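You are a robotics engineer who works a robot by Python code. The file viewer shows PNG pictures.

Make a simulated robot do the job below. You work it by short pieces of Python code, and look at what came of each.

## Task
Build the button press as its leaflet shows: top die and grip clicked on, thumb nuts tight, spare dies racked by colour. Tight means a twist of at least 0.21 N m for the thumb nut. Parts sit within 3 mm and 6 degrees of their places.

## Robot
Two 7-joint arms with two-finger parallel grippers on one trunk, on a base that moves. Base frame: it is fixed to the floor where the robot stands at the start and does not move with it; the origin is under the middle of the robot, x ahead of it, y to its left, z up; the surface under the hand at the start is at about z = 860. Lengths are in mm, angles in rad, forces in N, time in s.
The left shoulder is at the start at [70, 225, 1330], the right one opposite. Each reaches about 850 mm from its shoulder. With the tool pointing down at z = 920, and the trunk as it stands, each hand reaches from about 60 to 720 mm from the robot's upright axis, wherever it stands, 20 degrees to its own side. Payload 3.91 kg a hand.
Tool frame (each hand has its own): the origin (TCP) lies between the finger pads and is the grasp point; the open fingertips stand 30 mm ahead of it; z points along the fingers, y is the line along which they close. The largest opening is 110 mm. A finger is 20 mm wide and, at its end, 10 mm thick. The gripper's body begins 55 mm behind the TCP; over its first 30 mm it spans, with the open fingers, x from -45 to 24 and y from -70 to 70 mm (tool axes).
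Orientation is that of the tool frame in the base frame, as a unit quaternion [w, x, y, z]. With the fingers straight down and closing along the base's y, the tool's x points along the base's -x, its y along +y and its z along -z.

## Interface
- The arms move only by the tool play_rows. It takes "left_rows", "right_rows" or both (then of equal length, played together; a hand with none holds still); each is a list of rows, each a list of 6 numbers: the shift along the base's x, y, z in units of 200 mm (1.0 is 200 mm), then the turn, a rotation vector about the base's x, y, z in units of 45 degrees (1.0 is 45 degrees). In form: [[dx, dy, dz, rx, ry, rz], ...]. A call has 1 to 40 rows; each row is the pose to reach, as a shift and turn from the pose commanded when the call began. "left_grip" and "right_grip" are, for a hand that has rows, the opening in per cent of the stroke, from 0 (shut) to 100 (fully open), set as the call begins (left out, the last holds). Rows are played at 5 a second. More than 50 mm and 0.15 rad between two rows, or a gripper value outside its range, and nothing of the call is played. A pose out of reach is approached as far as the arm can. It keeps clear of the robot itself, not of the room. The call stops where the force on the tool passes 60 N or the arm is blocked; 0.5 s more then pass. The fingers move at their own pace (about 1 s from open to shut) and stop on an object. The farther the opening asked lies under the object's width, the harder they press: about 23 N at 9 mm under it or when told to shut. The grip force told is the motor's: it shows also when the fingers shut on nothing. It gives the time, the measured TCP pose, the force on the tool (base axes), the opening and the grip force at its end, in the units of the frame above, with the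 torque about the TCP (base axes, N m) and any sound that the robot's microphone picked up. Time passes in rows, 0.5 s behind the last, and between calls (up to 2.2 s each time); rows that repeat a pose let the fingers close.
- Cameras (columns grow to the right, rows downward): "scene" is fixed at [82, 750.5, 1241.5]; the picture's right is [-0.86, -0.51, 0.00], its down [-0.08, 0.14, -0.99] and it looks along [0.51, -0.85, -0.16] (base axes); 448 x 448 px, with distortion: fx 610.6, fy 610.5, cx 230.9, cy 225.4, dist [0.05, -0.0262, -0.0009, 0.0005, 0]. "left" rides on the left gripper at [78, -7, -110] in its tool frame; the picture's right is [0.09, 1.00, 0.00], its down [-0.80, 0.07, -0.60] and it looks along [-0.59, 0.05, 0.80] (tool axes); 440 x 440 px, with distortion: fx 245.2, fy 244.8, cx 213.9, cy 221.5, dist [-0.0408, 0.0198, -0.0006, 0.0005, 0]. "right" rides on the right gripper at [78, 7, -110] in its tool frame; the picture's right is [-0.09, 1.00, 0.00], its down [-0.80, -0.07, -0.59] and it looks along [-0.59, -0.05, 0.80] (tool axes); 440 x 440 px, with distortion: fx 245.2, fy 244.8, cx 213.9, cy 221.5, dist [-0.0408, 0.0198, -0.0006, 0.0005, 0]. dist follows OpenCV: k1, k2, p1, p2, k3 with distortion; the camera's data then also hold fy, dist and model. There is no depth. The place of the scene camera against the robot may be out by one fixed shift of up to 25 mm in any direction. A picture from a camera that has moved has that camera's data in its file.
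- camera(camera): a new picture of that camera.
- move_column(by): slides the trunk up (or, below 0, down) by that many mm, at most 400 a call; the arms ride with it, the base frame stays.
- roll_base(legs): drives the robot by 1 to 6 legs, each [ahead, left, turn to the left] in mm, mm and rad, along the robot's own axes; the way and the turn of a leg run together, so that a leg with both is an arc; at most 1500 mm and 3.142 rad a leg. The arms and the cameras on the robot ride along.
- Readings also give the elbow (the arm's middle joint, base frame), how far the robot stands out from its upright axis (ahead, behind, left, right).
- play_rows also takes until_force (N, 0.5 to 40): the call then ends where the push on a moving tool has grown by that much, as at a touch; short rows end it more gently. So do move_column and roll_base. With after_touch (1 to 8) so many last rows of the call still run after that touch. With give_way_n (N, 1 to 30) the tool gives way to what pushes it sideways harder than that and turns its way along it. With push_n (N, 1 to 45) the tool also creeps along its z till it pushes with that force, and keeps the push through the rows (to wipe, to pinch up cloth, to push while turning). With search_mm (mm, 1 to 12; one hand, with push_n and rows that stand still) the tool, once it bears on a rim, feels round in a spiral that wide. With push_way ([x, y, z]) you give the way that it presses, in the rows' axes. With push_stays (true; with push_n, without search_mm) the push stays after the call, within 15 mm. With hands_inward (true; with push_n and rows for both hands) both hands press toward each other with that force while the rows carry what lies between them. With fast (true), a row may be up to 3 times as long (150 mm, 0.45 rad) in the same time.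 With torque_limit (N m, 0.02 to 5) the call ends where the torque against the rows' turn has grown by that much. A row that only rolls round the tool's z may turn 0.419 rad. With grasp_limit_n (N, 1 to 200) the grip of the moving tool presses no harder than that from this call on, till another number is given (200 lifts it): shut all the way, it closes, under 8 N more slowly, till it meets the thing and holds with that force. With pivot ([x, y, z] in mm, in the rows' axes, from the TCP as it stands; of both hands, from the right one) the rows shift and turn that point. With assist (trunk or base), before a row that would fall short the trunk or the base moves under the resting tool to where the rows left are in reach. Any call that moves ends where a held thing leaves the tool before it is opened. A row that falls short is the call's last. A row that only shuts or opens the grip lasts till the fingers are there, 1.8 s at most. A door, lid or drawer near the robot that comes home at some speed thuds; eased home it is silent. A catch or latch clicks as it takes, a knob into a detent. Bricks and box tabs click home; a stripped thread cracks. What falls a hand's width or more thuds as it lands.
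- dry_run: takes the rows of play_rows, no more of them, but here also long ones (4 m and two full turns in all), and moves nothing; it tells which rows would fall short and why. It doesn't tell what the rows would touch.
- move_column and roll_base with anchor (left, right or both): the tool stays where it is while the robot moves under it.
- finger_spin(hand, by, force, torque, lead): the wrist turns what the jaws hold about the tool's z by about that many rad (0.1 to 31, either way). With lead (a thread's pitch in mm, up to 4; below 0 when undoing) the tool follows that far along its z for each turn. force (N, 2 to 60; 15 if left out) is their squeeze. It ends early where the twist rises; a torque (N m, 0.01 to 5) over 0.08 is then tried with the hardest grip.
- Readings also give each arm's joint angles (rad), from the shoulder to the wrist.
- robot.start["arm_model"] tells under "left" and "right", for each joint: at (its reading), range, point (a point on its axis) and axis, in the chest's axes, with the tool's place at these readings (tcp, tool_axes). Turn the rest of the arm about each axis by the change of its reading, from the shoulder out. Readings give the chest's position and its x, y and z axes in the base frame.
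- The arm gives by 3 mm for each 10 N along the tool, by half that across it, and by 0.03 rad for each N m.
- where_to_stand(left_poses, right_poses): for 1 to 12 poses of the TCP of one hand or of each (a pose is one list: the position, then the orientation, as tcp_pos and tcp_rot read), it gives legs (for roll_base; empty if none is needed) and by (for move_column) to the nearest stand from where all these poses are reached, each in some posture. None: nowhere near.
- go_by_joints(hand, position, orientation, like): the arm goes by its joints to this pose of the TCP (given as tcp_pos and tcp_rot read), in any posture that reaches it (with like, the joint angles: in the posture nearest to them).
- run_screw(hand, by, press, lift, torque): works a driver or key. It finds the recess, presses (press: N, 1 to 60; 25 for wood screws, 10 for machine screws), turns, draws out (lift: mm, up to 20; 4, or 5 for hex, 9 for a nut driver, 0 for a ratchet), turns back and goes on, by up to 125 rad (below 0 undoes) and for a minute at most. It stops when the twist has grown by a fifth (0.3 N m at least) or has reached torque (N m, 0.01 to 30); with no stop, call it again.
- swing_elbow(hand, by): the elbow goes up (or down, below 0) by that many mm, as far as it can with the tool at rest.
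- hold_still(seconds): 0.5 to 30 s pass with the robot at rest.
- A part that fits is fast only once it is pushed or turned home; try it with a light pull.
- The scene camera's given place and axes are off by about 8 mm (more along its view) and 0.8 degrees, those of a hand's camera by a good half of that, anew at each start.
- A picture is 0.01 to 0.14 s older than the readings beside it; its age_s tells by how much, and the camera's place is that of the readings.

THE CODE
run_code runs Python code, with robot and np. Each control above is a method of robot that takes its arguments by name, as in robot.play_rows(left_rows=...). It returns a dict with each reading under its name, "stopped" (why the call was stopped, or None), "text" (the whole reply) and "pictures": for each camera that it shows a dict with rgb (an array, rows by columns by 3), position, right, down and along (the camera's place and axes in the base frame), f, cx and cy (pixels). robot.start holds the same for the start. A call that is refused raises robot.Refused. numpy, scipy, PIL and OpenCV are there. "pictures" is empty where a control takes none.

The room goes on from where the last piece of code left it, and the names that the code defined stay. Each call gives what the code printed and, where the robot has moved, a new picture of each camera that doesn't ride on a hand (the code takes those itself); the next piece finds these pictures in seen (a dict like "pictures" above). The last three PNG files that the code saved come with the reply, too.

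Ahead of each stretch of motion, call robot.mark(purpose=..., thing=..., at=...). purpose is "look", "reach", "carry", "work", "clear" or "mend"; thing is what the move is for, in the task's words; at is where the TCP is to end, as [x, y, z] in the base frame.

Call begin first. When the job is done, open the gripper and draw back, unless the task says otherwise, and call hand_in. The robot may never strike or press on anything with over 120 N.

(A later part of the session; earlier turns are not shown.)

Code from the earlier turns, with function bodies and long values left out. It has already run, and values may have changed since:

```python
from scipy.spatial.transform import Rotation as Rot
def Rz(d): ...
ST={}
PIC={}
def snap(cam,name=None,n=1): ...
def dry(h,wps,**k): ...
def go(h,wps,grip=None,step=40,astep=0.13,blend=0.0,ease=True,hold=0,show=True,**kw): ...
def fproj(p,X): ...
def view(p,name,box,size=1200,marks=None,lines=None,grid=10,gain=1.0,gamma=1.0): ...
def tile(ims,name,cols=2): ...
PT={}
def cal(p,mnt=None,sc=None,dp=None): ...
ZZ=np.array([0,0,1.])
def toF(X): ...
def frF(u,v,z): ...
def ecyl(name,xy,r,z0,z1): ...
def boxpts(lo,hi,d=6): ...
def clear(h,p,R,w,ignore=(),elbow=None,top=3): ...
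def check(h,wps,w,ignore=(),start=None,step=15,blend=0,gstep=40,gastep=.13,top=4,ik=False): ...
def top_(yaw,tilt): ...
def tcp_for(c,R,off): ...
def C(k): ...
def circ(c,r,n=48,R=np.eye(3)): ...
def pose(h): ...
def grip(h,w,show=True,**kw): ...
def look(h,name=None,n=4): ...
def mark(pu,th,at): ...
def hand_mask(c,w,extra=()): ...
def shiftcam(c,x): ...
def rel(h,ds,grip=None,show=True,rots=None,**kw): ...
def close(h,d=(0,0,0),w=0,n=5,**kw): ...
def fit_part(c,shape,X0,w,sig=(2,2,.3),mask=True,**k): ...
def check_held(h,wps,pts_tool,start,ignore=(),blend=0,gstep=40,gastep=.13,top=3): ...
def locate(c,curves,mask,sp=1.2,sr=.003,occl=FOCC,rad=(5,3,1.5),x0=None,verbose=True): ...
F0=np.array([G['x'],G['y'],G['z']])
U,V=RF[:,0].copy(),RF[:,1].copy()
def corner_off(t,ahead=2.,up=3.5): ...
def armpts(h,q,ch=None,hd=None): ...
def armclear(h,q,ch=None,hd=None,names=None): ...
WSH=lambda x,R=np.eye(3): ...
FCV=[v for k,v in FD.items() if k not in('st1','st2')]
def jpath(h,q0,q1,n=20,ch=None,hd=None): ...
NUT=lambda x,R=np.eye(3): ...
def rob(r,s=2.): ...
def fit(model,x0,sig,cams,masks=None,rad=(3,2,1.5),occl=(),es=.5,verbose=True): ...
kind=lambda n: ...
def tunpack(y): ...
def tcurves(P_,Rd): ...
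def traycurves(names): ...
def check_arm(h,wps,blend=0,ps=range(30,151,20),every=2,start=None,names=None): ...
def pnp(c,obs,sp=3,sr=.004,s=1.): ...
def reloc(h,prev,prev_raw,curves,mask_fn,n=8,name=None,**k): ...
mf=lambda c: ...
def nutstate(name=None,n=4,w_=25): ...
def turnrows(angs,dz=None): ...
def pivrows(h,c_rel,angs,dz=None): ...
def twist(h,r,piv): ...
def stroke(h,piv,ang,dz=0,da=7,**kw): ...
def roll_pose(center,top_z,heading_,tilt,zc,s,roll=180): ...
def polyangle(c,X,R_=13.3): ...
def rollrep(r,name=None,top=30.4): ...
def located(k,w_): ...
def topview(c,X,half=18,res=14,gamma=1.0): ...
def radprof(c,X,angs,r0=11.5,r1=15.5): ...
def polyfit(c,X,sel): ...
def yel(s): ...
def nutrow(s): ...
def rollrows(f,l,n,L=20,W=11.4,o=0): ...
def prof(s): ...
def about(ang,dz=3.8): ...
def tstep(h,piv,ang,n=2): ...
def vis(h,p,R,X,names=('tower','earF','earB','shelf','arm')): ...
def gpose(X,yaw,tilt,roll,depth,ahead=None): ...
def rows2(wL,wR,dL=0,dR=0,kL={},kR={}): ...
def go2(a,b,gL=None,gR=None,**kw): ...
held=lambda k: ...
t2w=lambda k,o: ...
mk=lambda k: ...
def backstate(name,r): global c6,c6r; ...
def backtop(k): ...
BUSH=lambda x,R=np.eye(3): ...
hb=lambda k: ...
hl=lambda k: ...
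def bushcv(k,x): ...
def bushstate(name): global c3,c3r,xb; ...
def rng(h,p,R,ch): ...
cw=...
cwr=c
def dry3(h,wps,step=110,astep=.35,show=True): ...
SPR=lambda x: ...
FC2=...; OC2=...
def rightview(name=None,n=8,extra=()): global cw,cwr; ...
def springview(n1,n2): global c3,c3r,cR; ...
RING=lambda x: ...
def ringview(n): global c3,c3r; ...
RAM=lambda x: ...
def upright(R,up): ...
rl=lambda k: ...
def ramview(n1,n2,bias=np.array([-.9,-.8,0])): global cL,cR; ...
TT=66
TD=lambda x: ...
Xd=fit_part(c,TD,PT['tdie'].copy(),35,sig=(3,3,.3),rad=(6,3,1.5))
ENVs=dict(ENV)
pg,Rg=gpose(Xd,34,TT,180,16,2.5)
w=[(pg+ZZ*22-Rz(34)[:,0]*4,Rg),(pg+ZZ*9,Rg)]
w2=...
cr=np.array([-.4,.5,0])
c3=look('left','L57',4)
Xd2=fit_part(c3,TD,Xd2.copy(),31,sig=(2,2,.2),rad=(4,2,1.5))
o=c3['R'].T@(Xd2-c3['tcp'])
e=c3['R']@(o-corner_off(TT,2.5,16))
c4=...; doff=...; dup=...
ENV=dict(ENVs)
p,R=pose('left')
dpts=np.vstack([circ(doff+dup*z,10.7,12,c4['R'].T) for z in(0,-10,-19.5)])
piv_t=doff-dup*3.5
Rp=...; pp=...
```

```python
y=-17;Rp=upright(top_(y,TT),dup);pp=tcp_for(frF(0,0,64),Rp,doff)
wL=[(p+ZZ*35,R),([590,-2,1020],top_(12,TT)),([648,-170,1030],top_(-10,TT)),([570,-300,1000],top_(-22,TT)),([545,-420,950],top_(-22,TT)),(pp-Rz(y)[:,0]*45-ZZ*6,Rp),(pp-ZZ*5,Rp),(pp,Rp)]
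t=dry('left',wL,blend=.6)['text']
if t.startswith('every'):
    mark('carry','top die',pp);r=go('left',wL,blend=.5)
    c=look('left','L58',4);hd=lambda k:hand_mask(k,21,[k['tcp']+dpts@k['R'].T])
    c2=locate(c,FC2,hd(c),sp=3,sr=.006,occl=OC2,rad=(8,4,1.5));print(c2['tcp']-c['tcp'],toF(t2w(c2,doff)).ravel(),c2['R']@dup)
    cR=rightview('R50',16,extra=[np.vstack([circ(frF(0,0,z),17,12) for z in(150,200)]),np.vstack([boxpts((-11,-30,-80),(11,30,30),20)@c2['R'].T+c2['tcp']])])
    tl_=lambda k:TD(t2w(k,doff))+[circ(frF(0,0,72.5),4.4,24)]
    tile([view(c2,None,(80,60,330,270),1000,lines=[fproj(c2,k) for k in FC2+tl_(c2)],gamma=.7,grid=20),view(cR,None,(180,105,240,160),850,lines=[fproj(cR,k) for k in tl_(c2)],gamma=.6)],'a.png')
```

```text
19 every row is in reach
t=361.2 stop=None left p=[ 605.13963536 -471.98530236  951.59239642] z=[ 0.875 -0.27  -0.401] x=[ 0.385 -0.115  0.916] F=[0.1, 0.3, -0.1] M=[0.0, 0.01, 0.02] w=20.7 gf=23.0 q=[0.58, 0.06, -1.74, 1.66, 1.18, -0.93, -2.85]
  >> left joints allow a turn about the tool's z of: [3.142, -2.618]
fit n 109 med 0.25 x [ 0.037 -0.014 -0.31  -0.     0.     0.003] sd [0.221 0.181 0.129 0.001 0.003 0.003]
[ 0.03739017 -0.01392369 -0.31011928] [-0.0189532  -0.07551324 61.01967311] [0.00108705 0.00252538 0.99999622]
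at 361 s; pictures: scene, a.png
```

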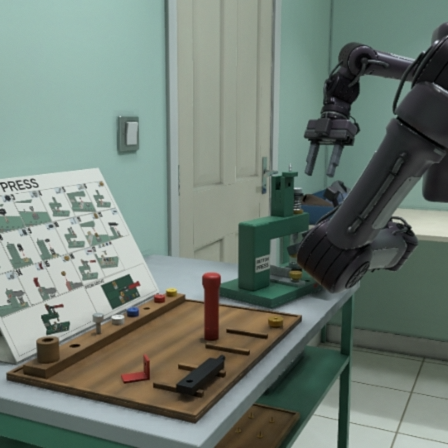

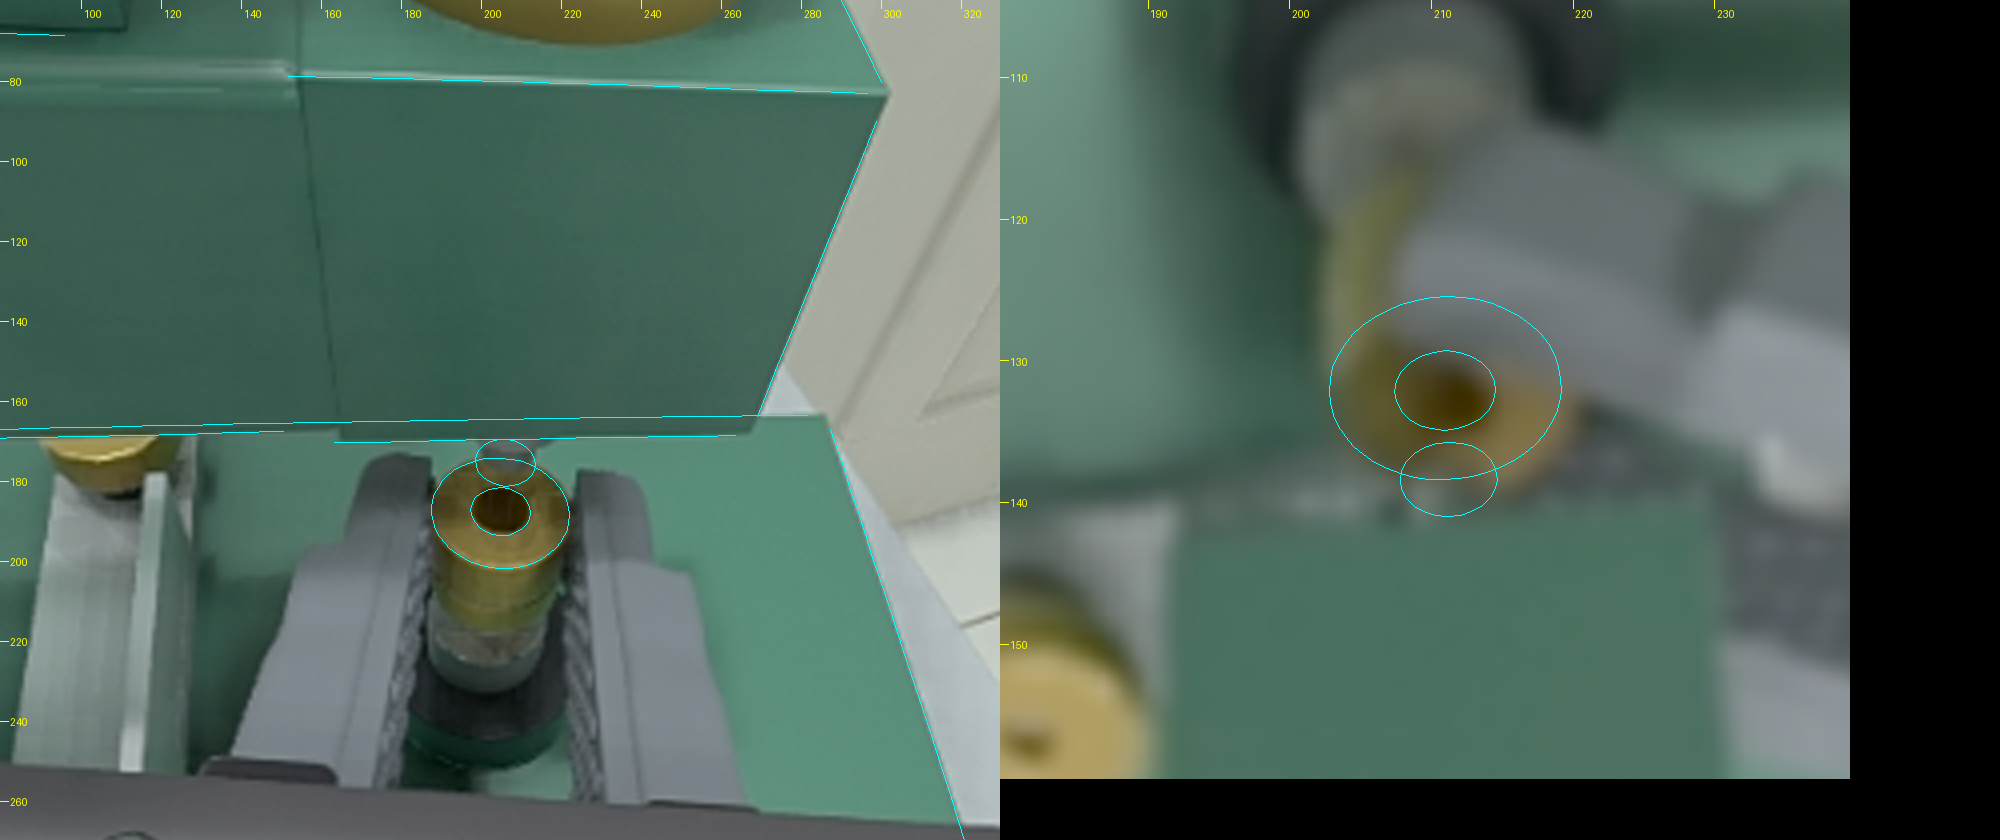

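```python
view(c2,'b.png',(180,160,232,210),900,lines=[fproj(c2,k) for k in tl_(c2)],gamma=.6)
bR=cw['tcp']-cwr['tcp'];print(bR)
pr_,Rr_=gpose(frF(0,0,197.7),81,20,0,0,-1)
mark('reach','ram',pr_)
r=go('right',[(pr_+ZZ*22+U*12-bR,Rr_),(pr_+ZZ*7-bR,Rr_)],step=30,grip=4,blend=.3)
c6=look('right','R51',8);c7=locate(shiftcam(c6,np.r_[bR,0,0,0]),FCV[:4]+FCV[5:15],hand_mask(c6,4,[np.vstack([circ(frF(0,0,z),17,12) for z in(150,200)]),np.vstack([boxpts((-25,-54,-130),(25,54,30),20)@c2['R'].T+c2['tcp']])]),sp=2,sr=.004,occl=OC2+['bushP'],rad=(5,3,1.5));e=pr_-c7['tcp'];print(e)
view(c7,'a.png',(130,60,290,220),1000,lines=[fproj(c7,k) for k in FCV[5:15]+[circ(frF(0,0,197.7),13.55,40)]],gamma=.7)
```

```text
[ 0.81626076 -3.52265066 -0.45594659]
t=363.5 stop=None right p=[ 631.14807221 -473.25759092 1117.41579196] z=[ 0.054  0.336 -0.94 ] x=[-0.149 -0.928 -0.34 ] F=[0.0, 0.8, -1.3] M=[-0.02, 0.0, -0.01] w=4.1 gf=0.1 q=[2.18, 1.02, -2.0, 2.09, -1.15, 0.4, 1.38]
  >> right joints allow a turn about the tool's z of: [1.571, -4.363]
fit n 46 med 0.1 x [-0.636  0.276  0.66  -0.     0.001  0.001] sd [0.629 0.848 1.325 0.003 0.003 0.003]
[-1.54847099 -3.10533216 -6.58432157]
at 363 s; pictures: scene, b.png, a.png
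```

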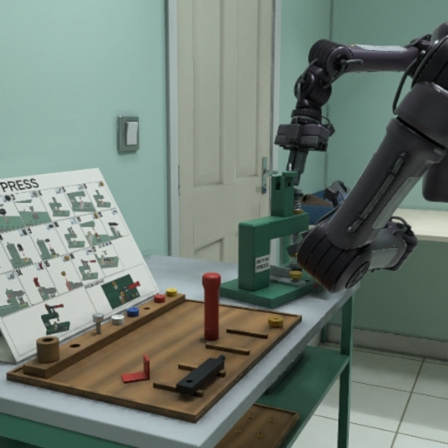

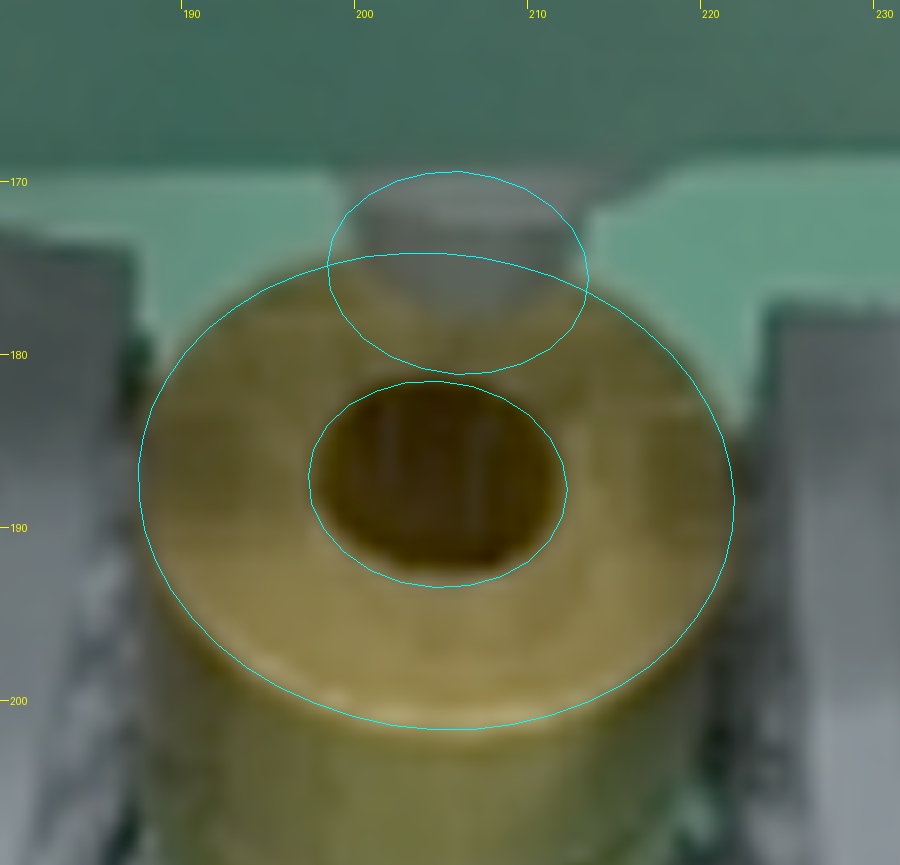

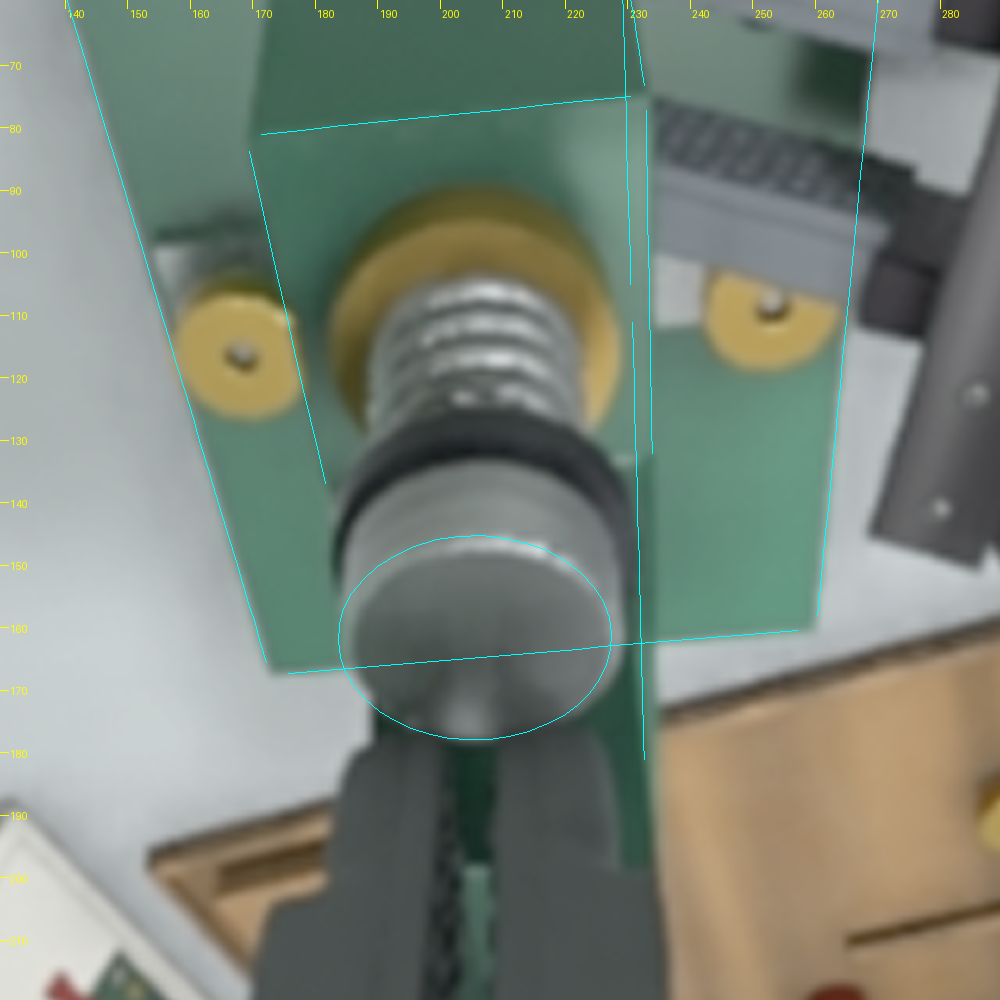

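```python
mark('work','ram',pr_)
cr=np.array([-1.3,-3.0,0])
r=rel('right',[cr-ZZ*z for z in(3,6,8.5,11,12,12,12)])
c3,c3r=reloc('left',c2,c,FC2,hd,4,'L59',sp=1.2,sr=.003,occl=OC2,rad=(4,2,1.5));print(toF(t2w(c3,doff)).ravel())
view(c3,'a.png',(180,160,232,210),800,lines=[fproj(c3,k) for k in tl_(c3)],gamma=.6)
```

```text
t=365.0 stop=None right p=[ 627.64595142 -477.07060871 1113.04830465] z=[ 0.056  0.34  -0.939] x=[-0.144 -0.928 -0.345] F=[-2.8, -1.1, 16.0] M=[0.0, 0.06, 0.02] w=4.4 gf=0.2 q=[2.17, 1.03, -2.0, 2.09, -1.14, 0.39, 1.37]
  >> right joints allow a turn about the tool's z of: [1.571, -4.363]
fit n 123 med 0.39 x [ 0.255 -0.103  0.459  0.002 -0.005 -0.001] sd [0.219 0.178 0.135 0.001 0.002 0.002]
[-0.0045631  -0.16599062 61.32128803]
at 365 s; pictures: scene, a.png
```

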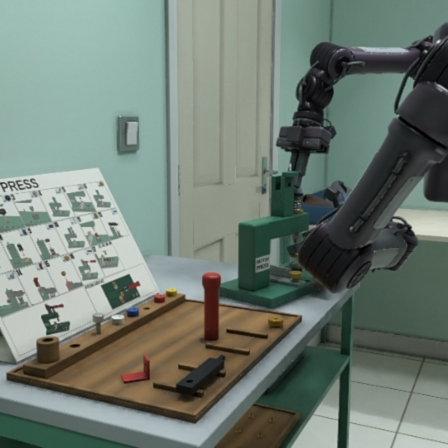

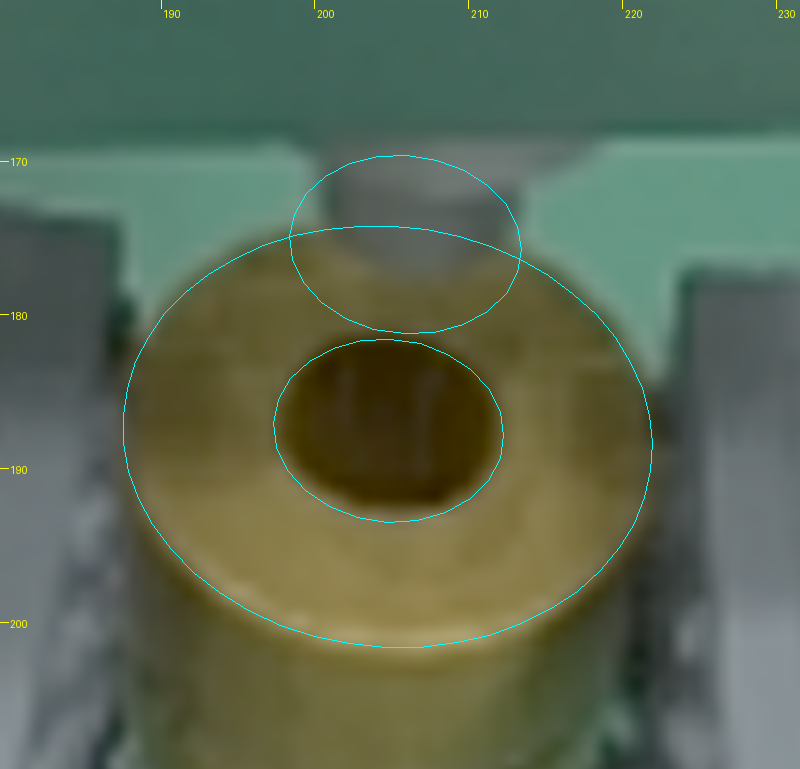

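```python
mark('work','top die',c3['tcp']+ZZ*23)
cr=U*.5+V*.4
r=rel('left',[cr+ZZ*z for z in(3,7,10,12,14,16,17.5)],until_force=6)
def dieview(n):
    global c3,c3r
    c3,c3r=reloc('left',c3,c3r,FC2,hd,4,n,sp=1.2,sr=.003,occl=OC2,rad=(4,2,1.5),verbose=False);print(toF(t2w(c3,doff)).ravel(),'right F',ST['right_ft_force'],ST['right_tcp_pos'])
    view(c3,'a.png',(160,150,250,235),900,lines=[fproj(c3,k) for k in TD(t2w(c3,doff))+[circ(t2w(c3,doff-dup*19.5),10.7,40)]],gamma=.6)
dieview('L60')
```

```text
t=366.7 stop=None left p=[ 604.00647691 -471.5154554   970.53359745] z=[ 0.876 -0.265 -0.404] x=[ 0.387 -0.116  0.915] F=[1.2, -0.1, -1.2] M=[0.04, 0.0, -0.01] w=20.7 gf=23.1 q=[0.79, 0.03, -1.9, 1.69, 1.24, -1.11, -2.72]
  >> left joints allow a turn about the tool's z of: [3.142, -3.142]
[ 0.33158831 -0.55066919 79.94654593] right F [-2.5, -1.2, 15.0] [628.8, -477.7, 1113.5]
at 367 s; pictures: scene, a.png
```

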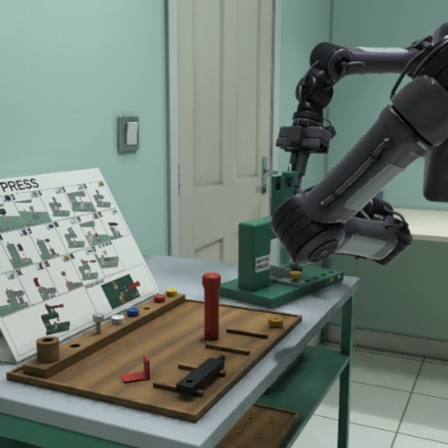

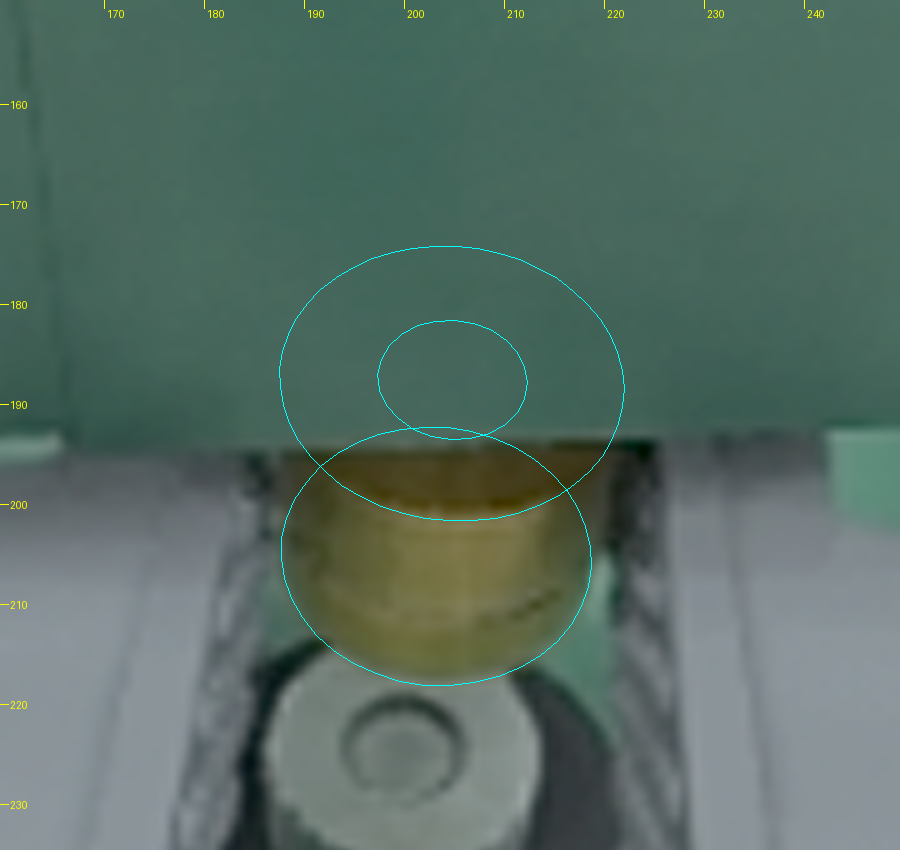

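```python
ax=-Rz(-17)[:,1];pv=c3['R']@piv_t
rs=[ax*np.radians(a) for a in(2,4.5,7,9,9)];ds=[pv-Rot.from_rotvec(w_).as_matrix()@pv+ZZ*z for w_,z in zip(rs,(.3,.8,1.3,1.8,1.8))]
r=rel('left',ds,rots=rs,until_force=15)
if r['stopped'] is None:
    r=rel('left',[ZZ*z for z in(1.5,3,4.5,6,7.5,7.5,7.5)])
dieview('L61')
```

```text
t=367.9 stop=None left p=[ 603.55487623 -470.6521626   967.8363323 ] z=[ 0.925 -0.283 -0.253] x=[ 0.241 -0.077  0.967] F=[2.4, -0.4, -0.6] M=[0.02, 0.05, -0.03] w=20.7 gf=22.9 q=[0.79, 0.0, -2.01, 1.61, 1.4, -0.96, -2.74]
  >> left joints allow a turn about the tool's z of: [3.142, -4.887]
  >> heard: snap
t=369.4 stop=None left p=[ 602.71917976 -470.2537821   973.13990796] z=[ 0.923 -0.28  -0.265] x=[ 0.253 -0.08   0.964] F=[-0.7, 0.3, -12.2] M=[0.09, 0.31, 0.01] w=19.7 gf=23.3 q=[0.79, 0.0, -2.0, 1.63, 1.4, -0.98, -2.76]
  >> left joints allow a turn about the tool's z of: [0.349, -4.887]
[-0.09023331 -1.58131802 86.33383252] right F [-0.6, -0.2, 14.1] [629.1, -476.6, 1112.8]
at 369 s; pictures: scene, a.png
```

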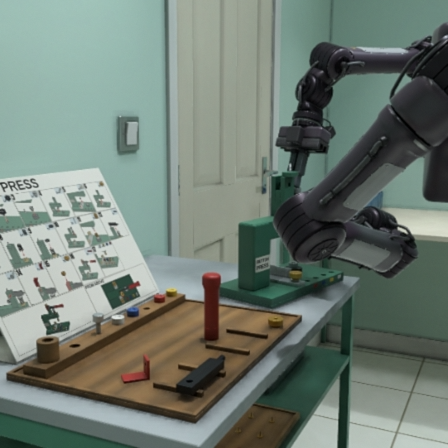

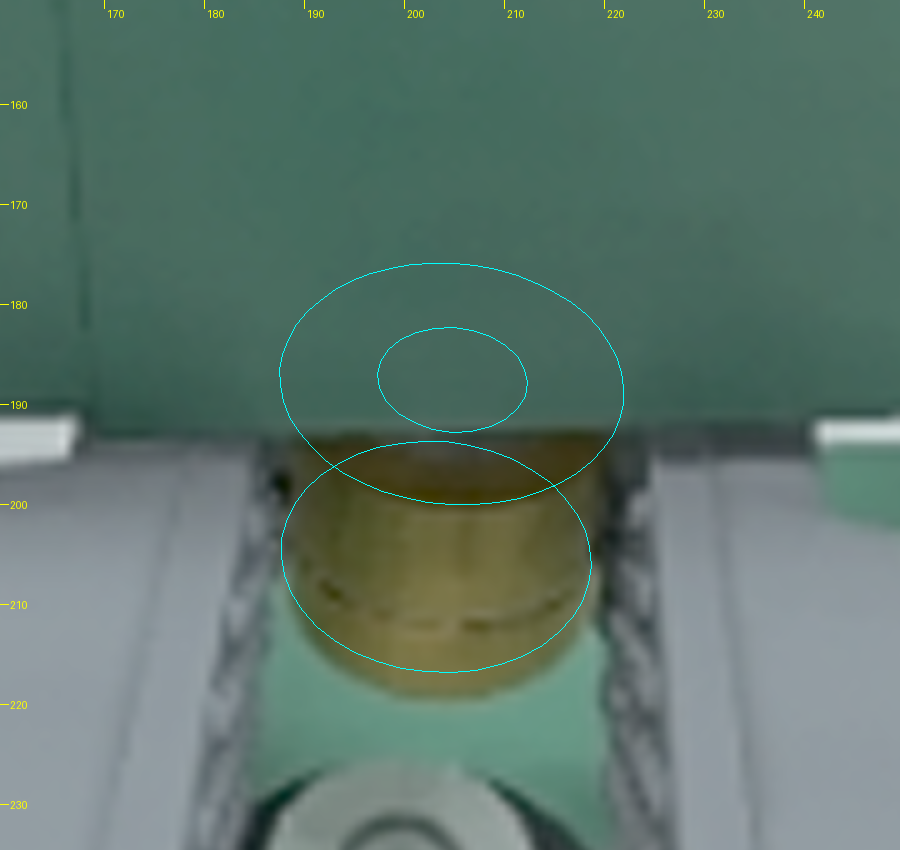

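```python
r=rel('left',[-ZZ*z for z in(2.5,5,6.5,6.5,6.5)])
dieview('L62')
```

```text
t=370.6 stop=None left p=[ 602.22640185 -471.55536958  970.52353098] z=[ 0.926 -0.28  -0.253] x=[ 0.241 -0.075  0.968] F=[-0.8, 1.3, 0.0] M=[0.01, -0.03, 0.05] w=19.7 gf=23.1 q=[0.78, -0.01, -2.0, 1.61, 1.4, -0.96, -2.75]
  >> left joints allow a turn about the tool's z of: [3.142, -4.887]
  >> heard: pop
[ 0.75948831 -1.48118447 83.62301596] right F [0.1, -0.1, 14.8] [628.7, -476.6, 1112.7]
at 371 s; pictures: scene, a.png
```

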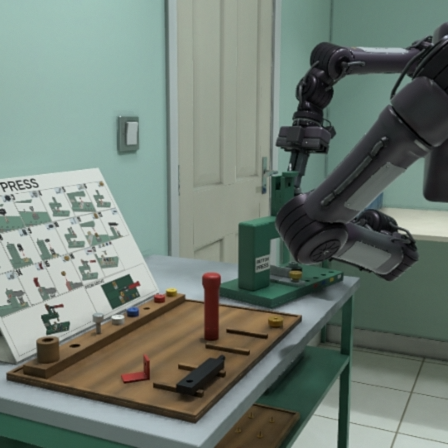

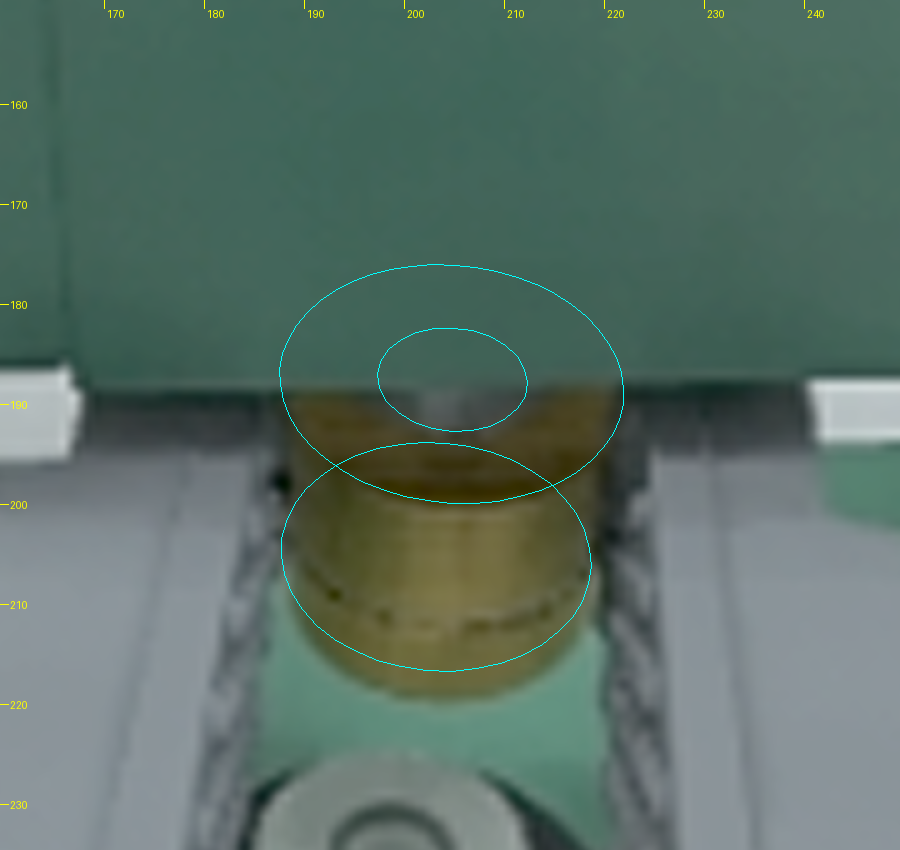

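```python
def step(h,d,n=1,hold=2,**kw):
    d=np.array(d,float);r=rel(h,[d*(k+1)/n for k in range(n)]+[d]*hold,show=False,**kw);p,R=pose(h)
    print('t',r['t'],p.round(1),'F',r[h+'_ft_force'],'w',r[h+'_gripper_width'],'other F',r[('right' if h=='left' else 'left')+'_ft_force'],[l for l in r['text'].split('\n') if 'heard' in l or 'stopped' in l]);return r
mark('mend','top die',c3['tcp']+ZZ*3)
r=rel('left',[-ZZ*3,-ZZ*6,-ZZ*6,-ZZ*3,-ZZ*1,-ZZ*1,-ZZ*1])
for k in range(5):
    r=step('left',ZZ*(2 if k<2 else 1.2))
    if r['left_ft_force'][2]<-12: break
dieview('L63')
```

```text
t=372.0 stop=None left p=[ 603.17101377 -471.46922431  969.29734667] z=[ 0.925 -0.281 -0.254] x=[ 0.243 -0.076  0.967] F=[0.5, 0.0, -0.3] M=[0.03, 0.03, 0.0] w=19.7 gf=22.9 q=[0.78, -0.0, -2.0, 1.61, 1.4, -0.96, -2.75]
  >> left joints allow a turn about the tool's z of: [3.142, -4.887]
t 372.7 [ 602.7 -471.5  971.2] F [0.0, 0.4, -0.9] w 19.7 other F [1.5, -1.1, 14.2] []
t 373.4 [ 602.3 -471.8  972.3] F [-0.4, 1.0, -0.6] w 19.7 other F [1.0, -0.4, 15.4] []
t 374.1 [ 601.8 -471.6  972.9] F [0.9, 2.4, -3.1] w 19.7 other F [0.4, -1.3, 13.6] ['heard: snap']
t 374.8 [ 601.9 -471.6  973.2] F [0.6, 3.4, -4.9] w 19.7 other F [0.5, -1.0, 14.2] []
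t 375.5 [ 602.4 -470.7  973.9] F [0.2, 2.8, -8.5] w 19.7 other F [0.0, -0.4, 13.4] []
[ 0.23464792 -2.06524738 86.31452135] right F [0.0, -0.4, 13.4] [628.8, -476.5, 1112.8]
at 376 s; pictures: scene, a.png
```

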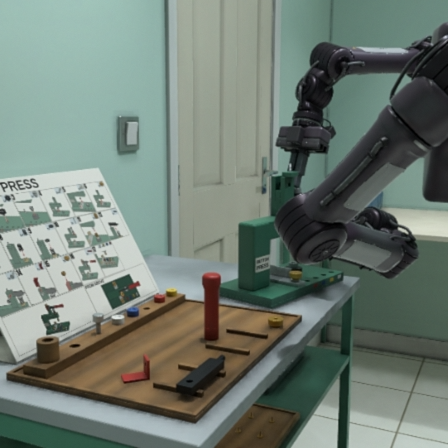

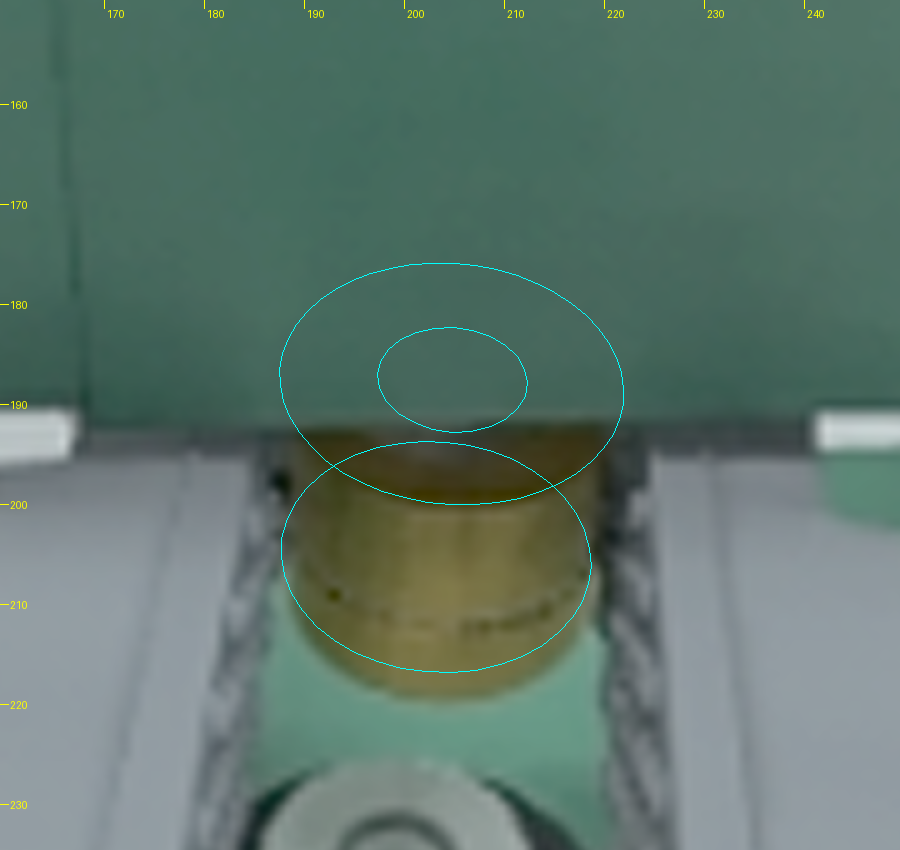

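```python
mark('work','top die',c3['tcp']-ZZ*1)
r=step('left',-ZZ*3.0,2)
for k in range(3):
    if r['left_ft_force'][2]>1.3 or 'pop' in r['text']: break
    r=step('left',-ZZ*.8)
dieview('L64')
```

```text
t 376.4 [ 602.5 -471.2  973.1] F [1.0, 1.4, -0.8] w 19.7 other F [0.2, -2.0, 14.9] []
t 377.1 [ 602.2 -471.1  973. ] F [1.0, 2.2, 1.3] w 19.7 other F [1.3, -1.1, 14.0] []
t 378.0 [ 603.  -471.1  971.4] F [0.5, -0.1, -0.7] w 19.7 other F [1.0, 0.4, 14.1] ['heard: pop']
[ 0.35027147 -1.32755013 84.12982644] right F [1.0, 0.4, 14.1] [629.3, -477.1, 1113.0]
at 378 s; pictures: scene, a.png
```

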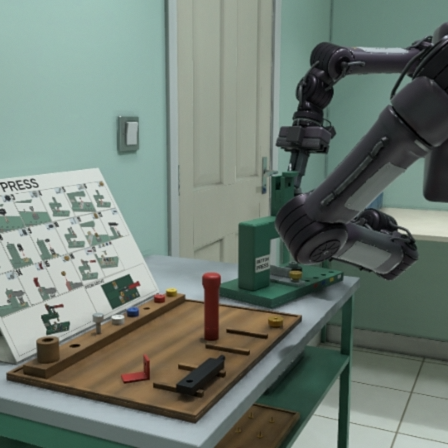

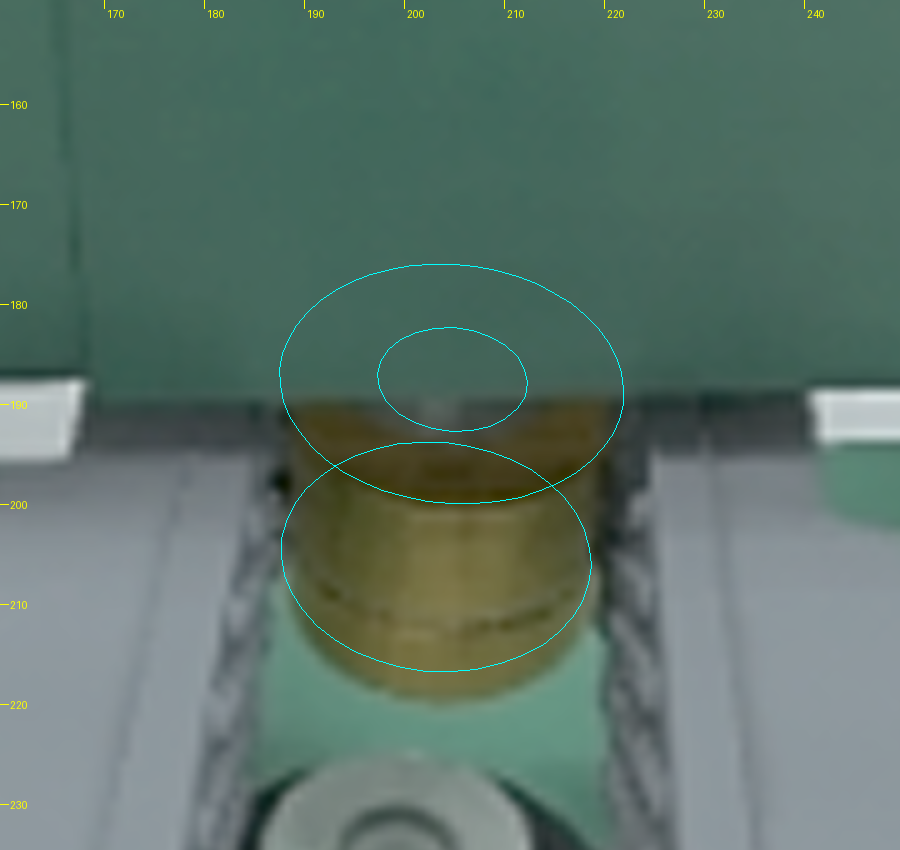

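```python
mark('mend','top die',c3['tcp']+ZZ*2)
L_=[[0,0,z/200,0,0,0] for z in(-3,-5,-3,0,2,4,4,4)];R_=[[0,0,-z/200,0,0,0] for z in(1,2,3,3.5,3.5,3.5,3.5,3.5)]
r=go2(L_,R_)
for k in range(5):
    r=step('left',ZZ*1.8)
    if r['left_ft_force'][2]<-19 or r['left_gripper_width']<18: break
dieview('L65')
```

```text
t=379.6 stop=None left p=[ 601.53558201 -471.33468423  974.56994609] z=[ 0.923 -0.281 -0.263] x=[ 0.25  -0.08   0.965] F=[-0.5, -0.6, -7.9] M=[0.02, 0.2, -0.03] w=19.7 gf=23.2 q=[0.8, -0.0, -2.0, 1.62, 1.4, -0.98, -2.76]
  >> left joints allow a turn about the tool's z of: [0.349, -4.887]
  >> right joints allow a turn about the tool's z of: [1.571, -4.363]
  >> heard: snap
t=379.6 stop=None right p=[ 629.35577805 -476.4481631  1112.87274635] z=[ 0.06   0.343 -0.937] x=[-0.144 -0.926 -0.348] F=[-2.7, -1.4, 24.2] M=[-0.01, 0.1, 0.0] w=4.5 gf=0.1 q=[2.16, 1.03, -2.0, 2.09, -1.14, 0.38, 1.36]
  >> left joints allow a turn about the tool's z of: [0.349, -4.887]
  >> right joints allow a turn about the tool's z of: [1.571, -4.363]
  >> heard: snap
t 380.3 [ 602.9 -470.5  975.4] F [-0.1, 0.2, -14.6] w 19.7 other F [-2.8, -0.5, 24.2] []
t 381.0 [ 602.2 -470.5  974.2] F [-2.1, 1.1, -22.0] w 19.7 other F [-2.2, -0.3, 23.3] []
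[-0.54949685 -2.68373328 87.44451316] right F [-2.2, -0.3, 23.3] [630.5, -476.2, 1112.8]
at 381 s; pictures: scene, a.png
```

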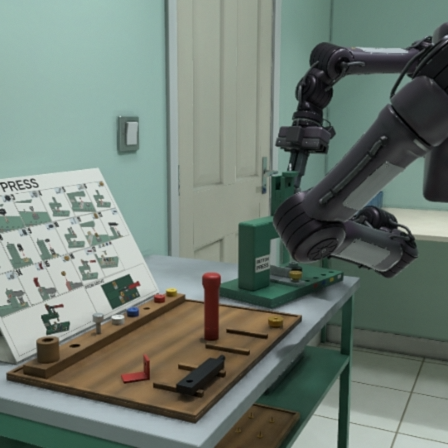

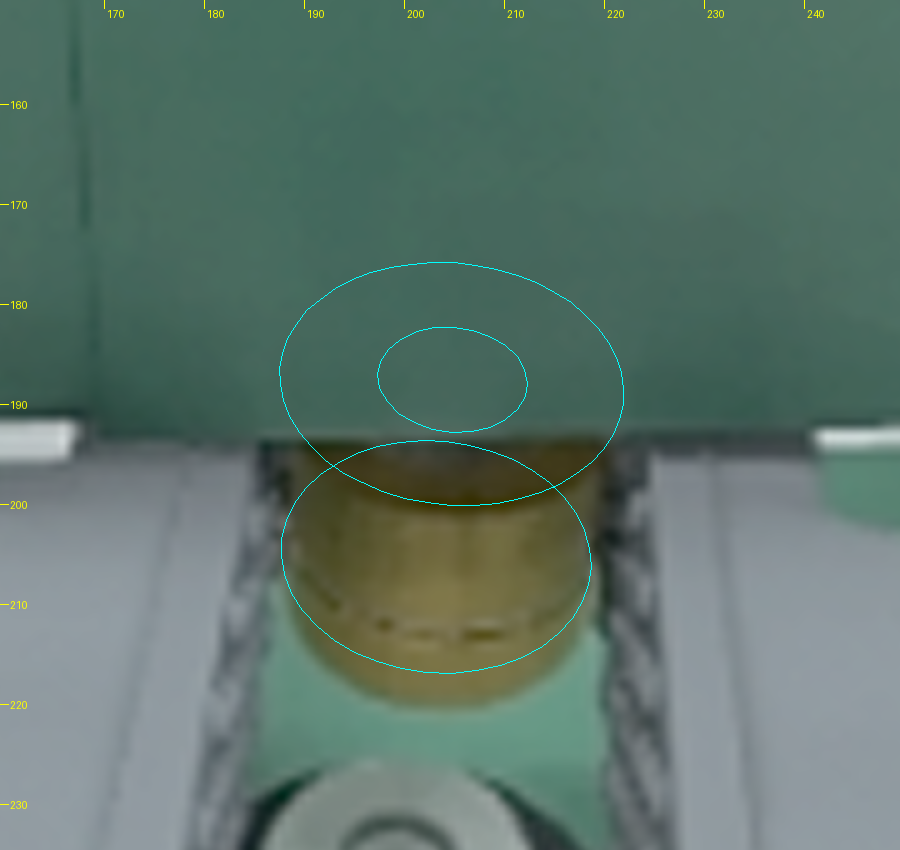

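```python
mark('work','top die',c3['tcp']-ZZ*1)
r=step('left',-ZZ*4.5,3)
for k in range(3):
    Fz=r['left_ft_force'][2]
    if Fz>-1.6: break
    r=step('left',-ZZ*min(2,(-Fz-.4)/3.6))
dieview('L66')
```

```text
t 382.1 [ 602.2 -471.1  975. ] F [-0.8, 1.4, -7.5] w 19.7 other F [-1.2, -0.9, 23.7] []
t 382.8 [ 601.7 -470.6  973.6] F [1.2, 0.7, 2.6] w 19.7 other F [-1.6, -2.0, 23.8] []
[-0.55864211 -2.28552462 87.38076147] right F [-1.6, -2.0, 23.8] [630.0, -476.3, 1112.8]
at 383 s; pictures: scene, a.png
```

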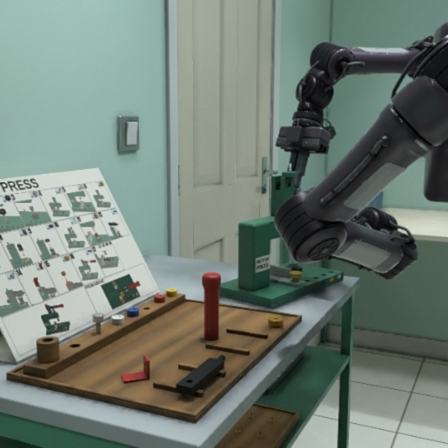

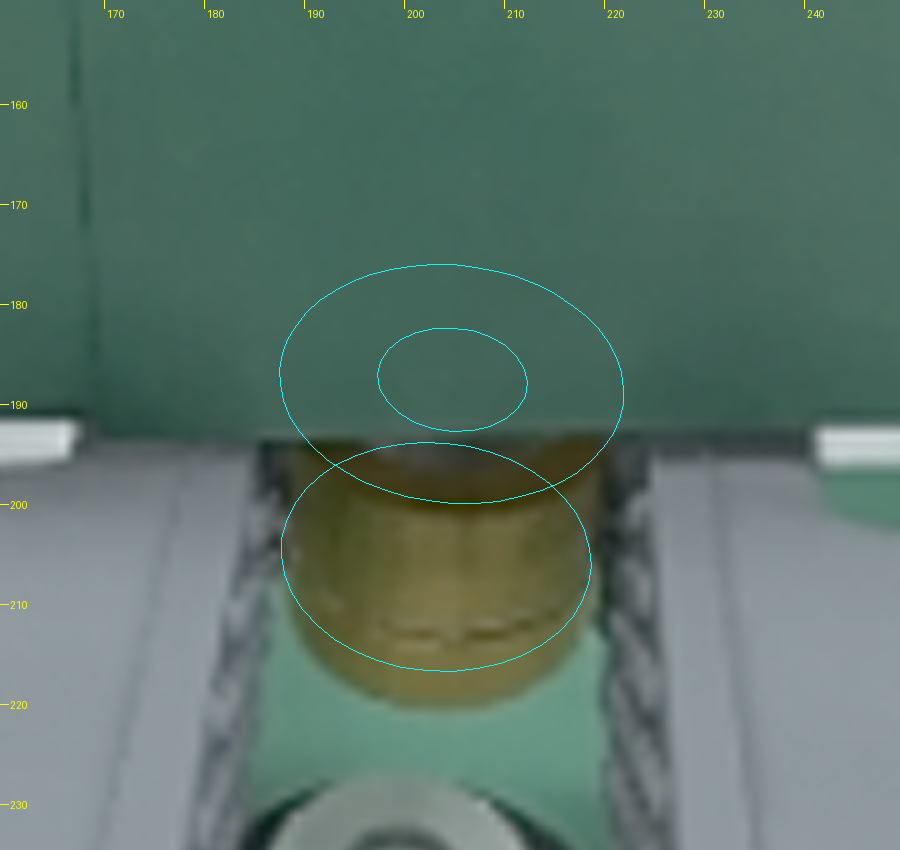

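```python
mark('clear','top die',c3['tcp'])
r=grip('left',32)
dieview('L67')
def seeing(X,n=6):
    best=[]
    for k,p in PIC.items():
        try:
            c=cal(p)
            if c['cam']=='scene': continue
            uv=fproj(c,X);d=np.linalg.norm(X-c['position'],axis=1)
            if (uv>5).all() and (uv[:,0]<435).all() and (uv[:,1]<250).all() and ((X-c['position'])@c['along']>0).all(): best.append((int(d.max()),k))
        except Exception as e: pass
    return sorted(best)[:n]
print(seeing(np.array([PT['lev1'],PT['lev2'],PT['lev3'],PT['lev4']])),seeing(np.array([PT['k1'],PT['k2'],[585,100,896.]])))
```

```text
t=384.6 stop=None left p=[ 602.80576869 -469.71798245  972.95503107] z=[ 0.926 -0.28  -0.252] x=[ 0.241 -0.073  0.968] F=[0.2, 0.1, 0.5] M=[-0.02, 0.04, 0.01] w=31.5 gf=0.1 q=[0.79, 0.0, -2.01, 1.62, 1.4, -0.96, -2.74]
  >> left joints allow a turn about the tool's z of: [3.316, -4.887]
[-1.56092797 -2.12333135 85.73756651] right F [-2.1, -0.4, 23.2] [630.1, -476.4, 1112.8]
[(545, 'L1'), (672, 'L0'), (877, 'R36'), (878, 'R31'), (880, 'R32'), (880, 'R33')] [(267, 'L55'), (269, 'L57'), (269, 'g_tdie'), (271, 'L56'), (380, 'L2'), (561, 'L1')]
at 385 s; pictures: scene, a.png
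```

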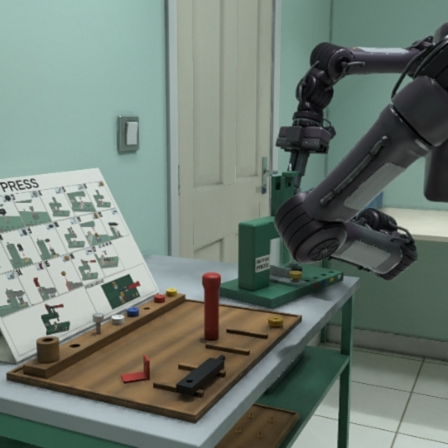

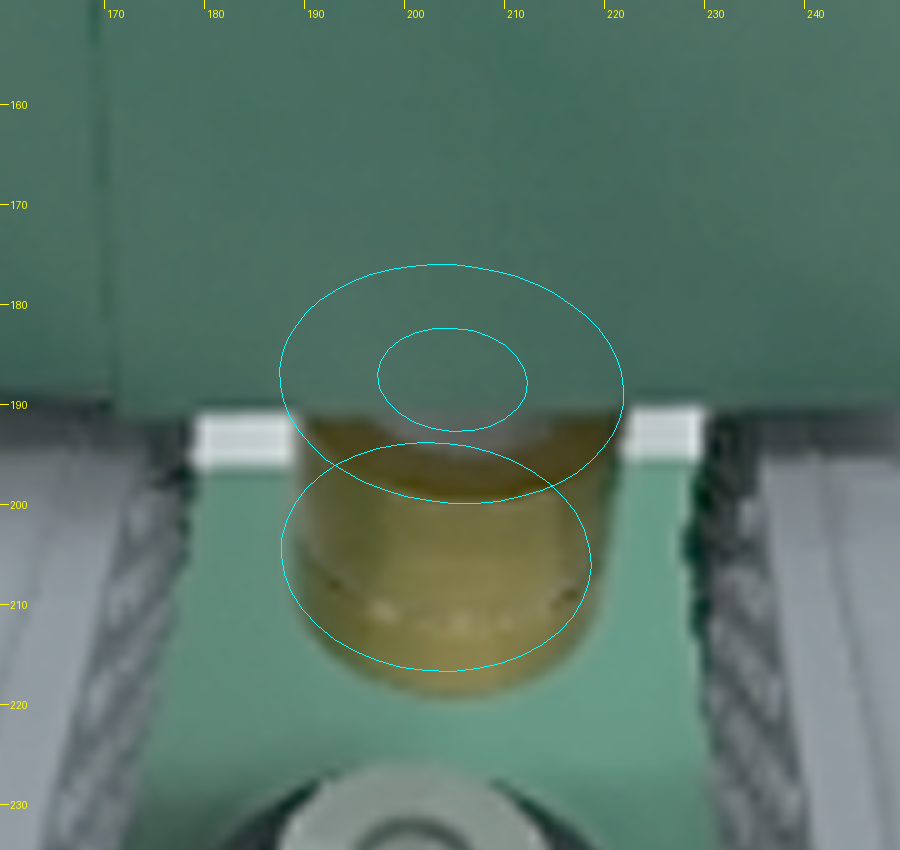

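```python
Sc=cal(snap('scene','S_lev',24))
tile([view(Sc,None,(110,330,250,405),950,gamma=.7),view(cal(PIC['L55']),None,(0,80,140,260),700,gamma=.7),view(cal(PIC['L57']),None,(60,60,260,200),950,gamma=.7),view(cal(PIC['R24']),None,(300,150,420,260),700,gamma=.7)],'a.png',2)
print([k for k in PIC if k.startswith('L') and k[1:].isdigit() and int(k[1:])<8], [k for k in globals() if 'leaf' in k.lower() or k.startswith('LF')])
tile([view(cal(PIC['L42']),None,(140,0,440,170),1800,gamma=1)],'b.png',1)
```

```text
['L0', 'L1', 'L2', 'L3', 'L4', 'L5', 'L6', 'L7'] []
at 385 s; pictures: a.png, b.png
```

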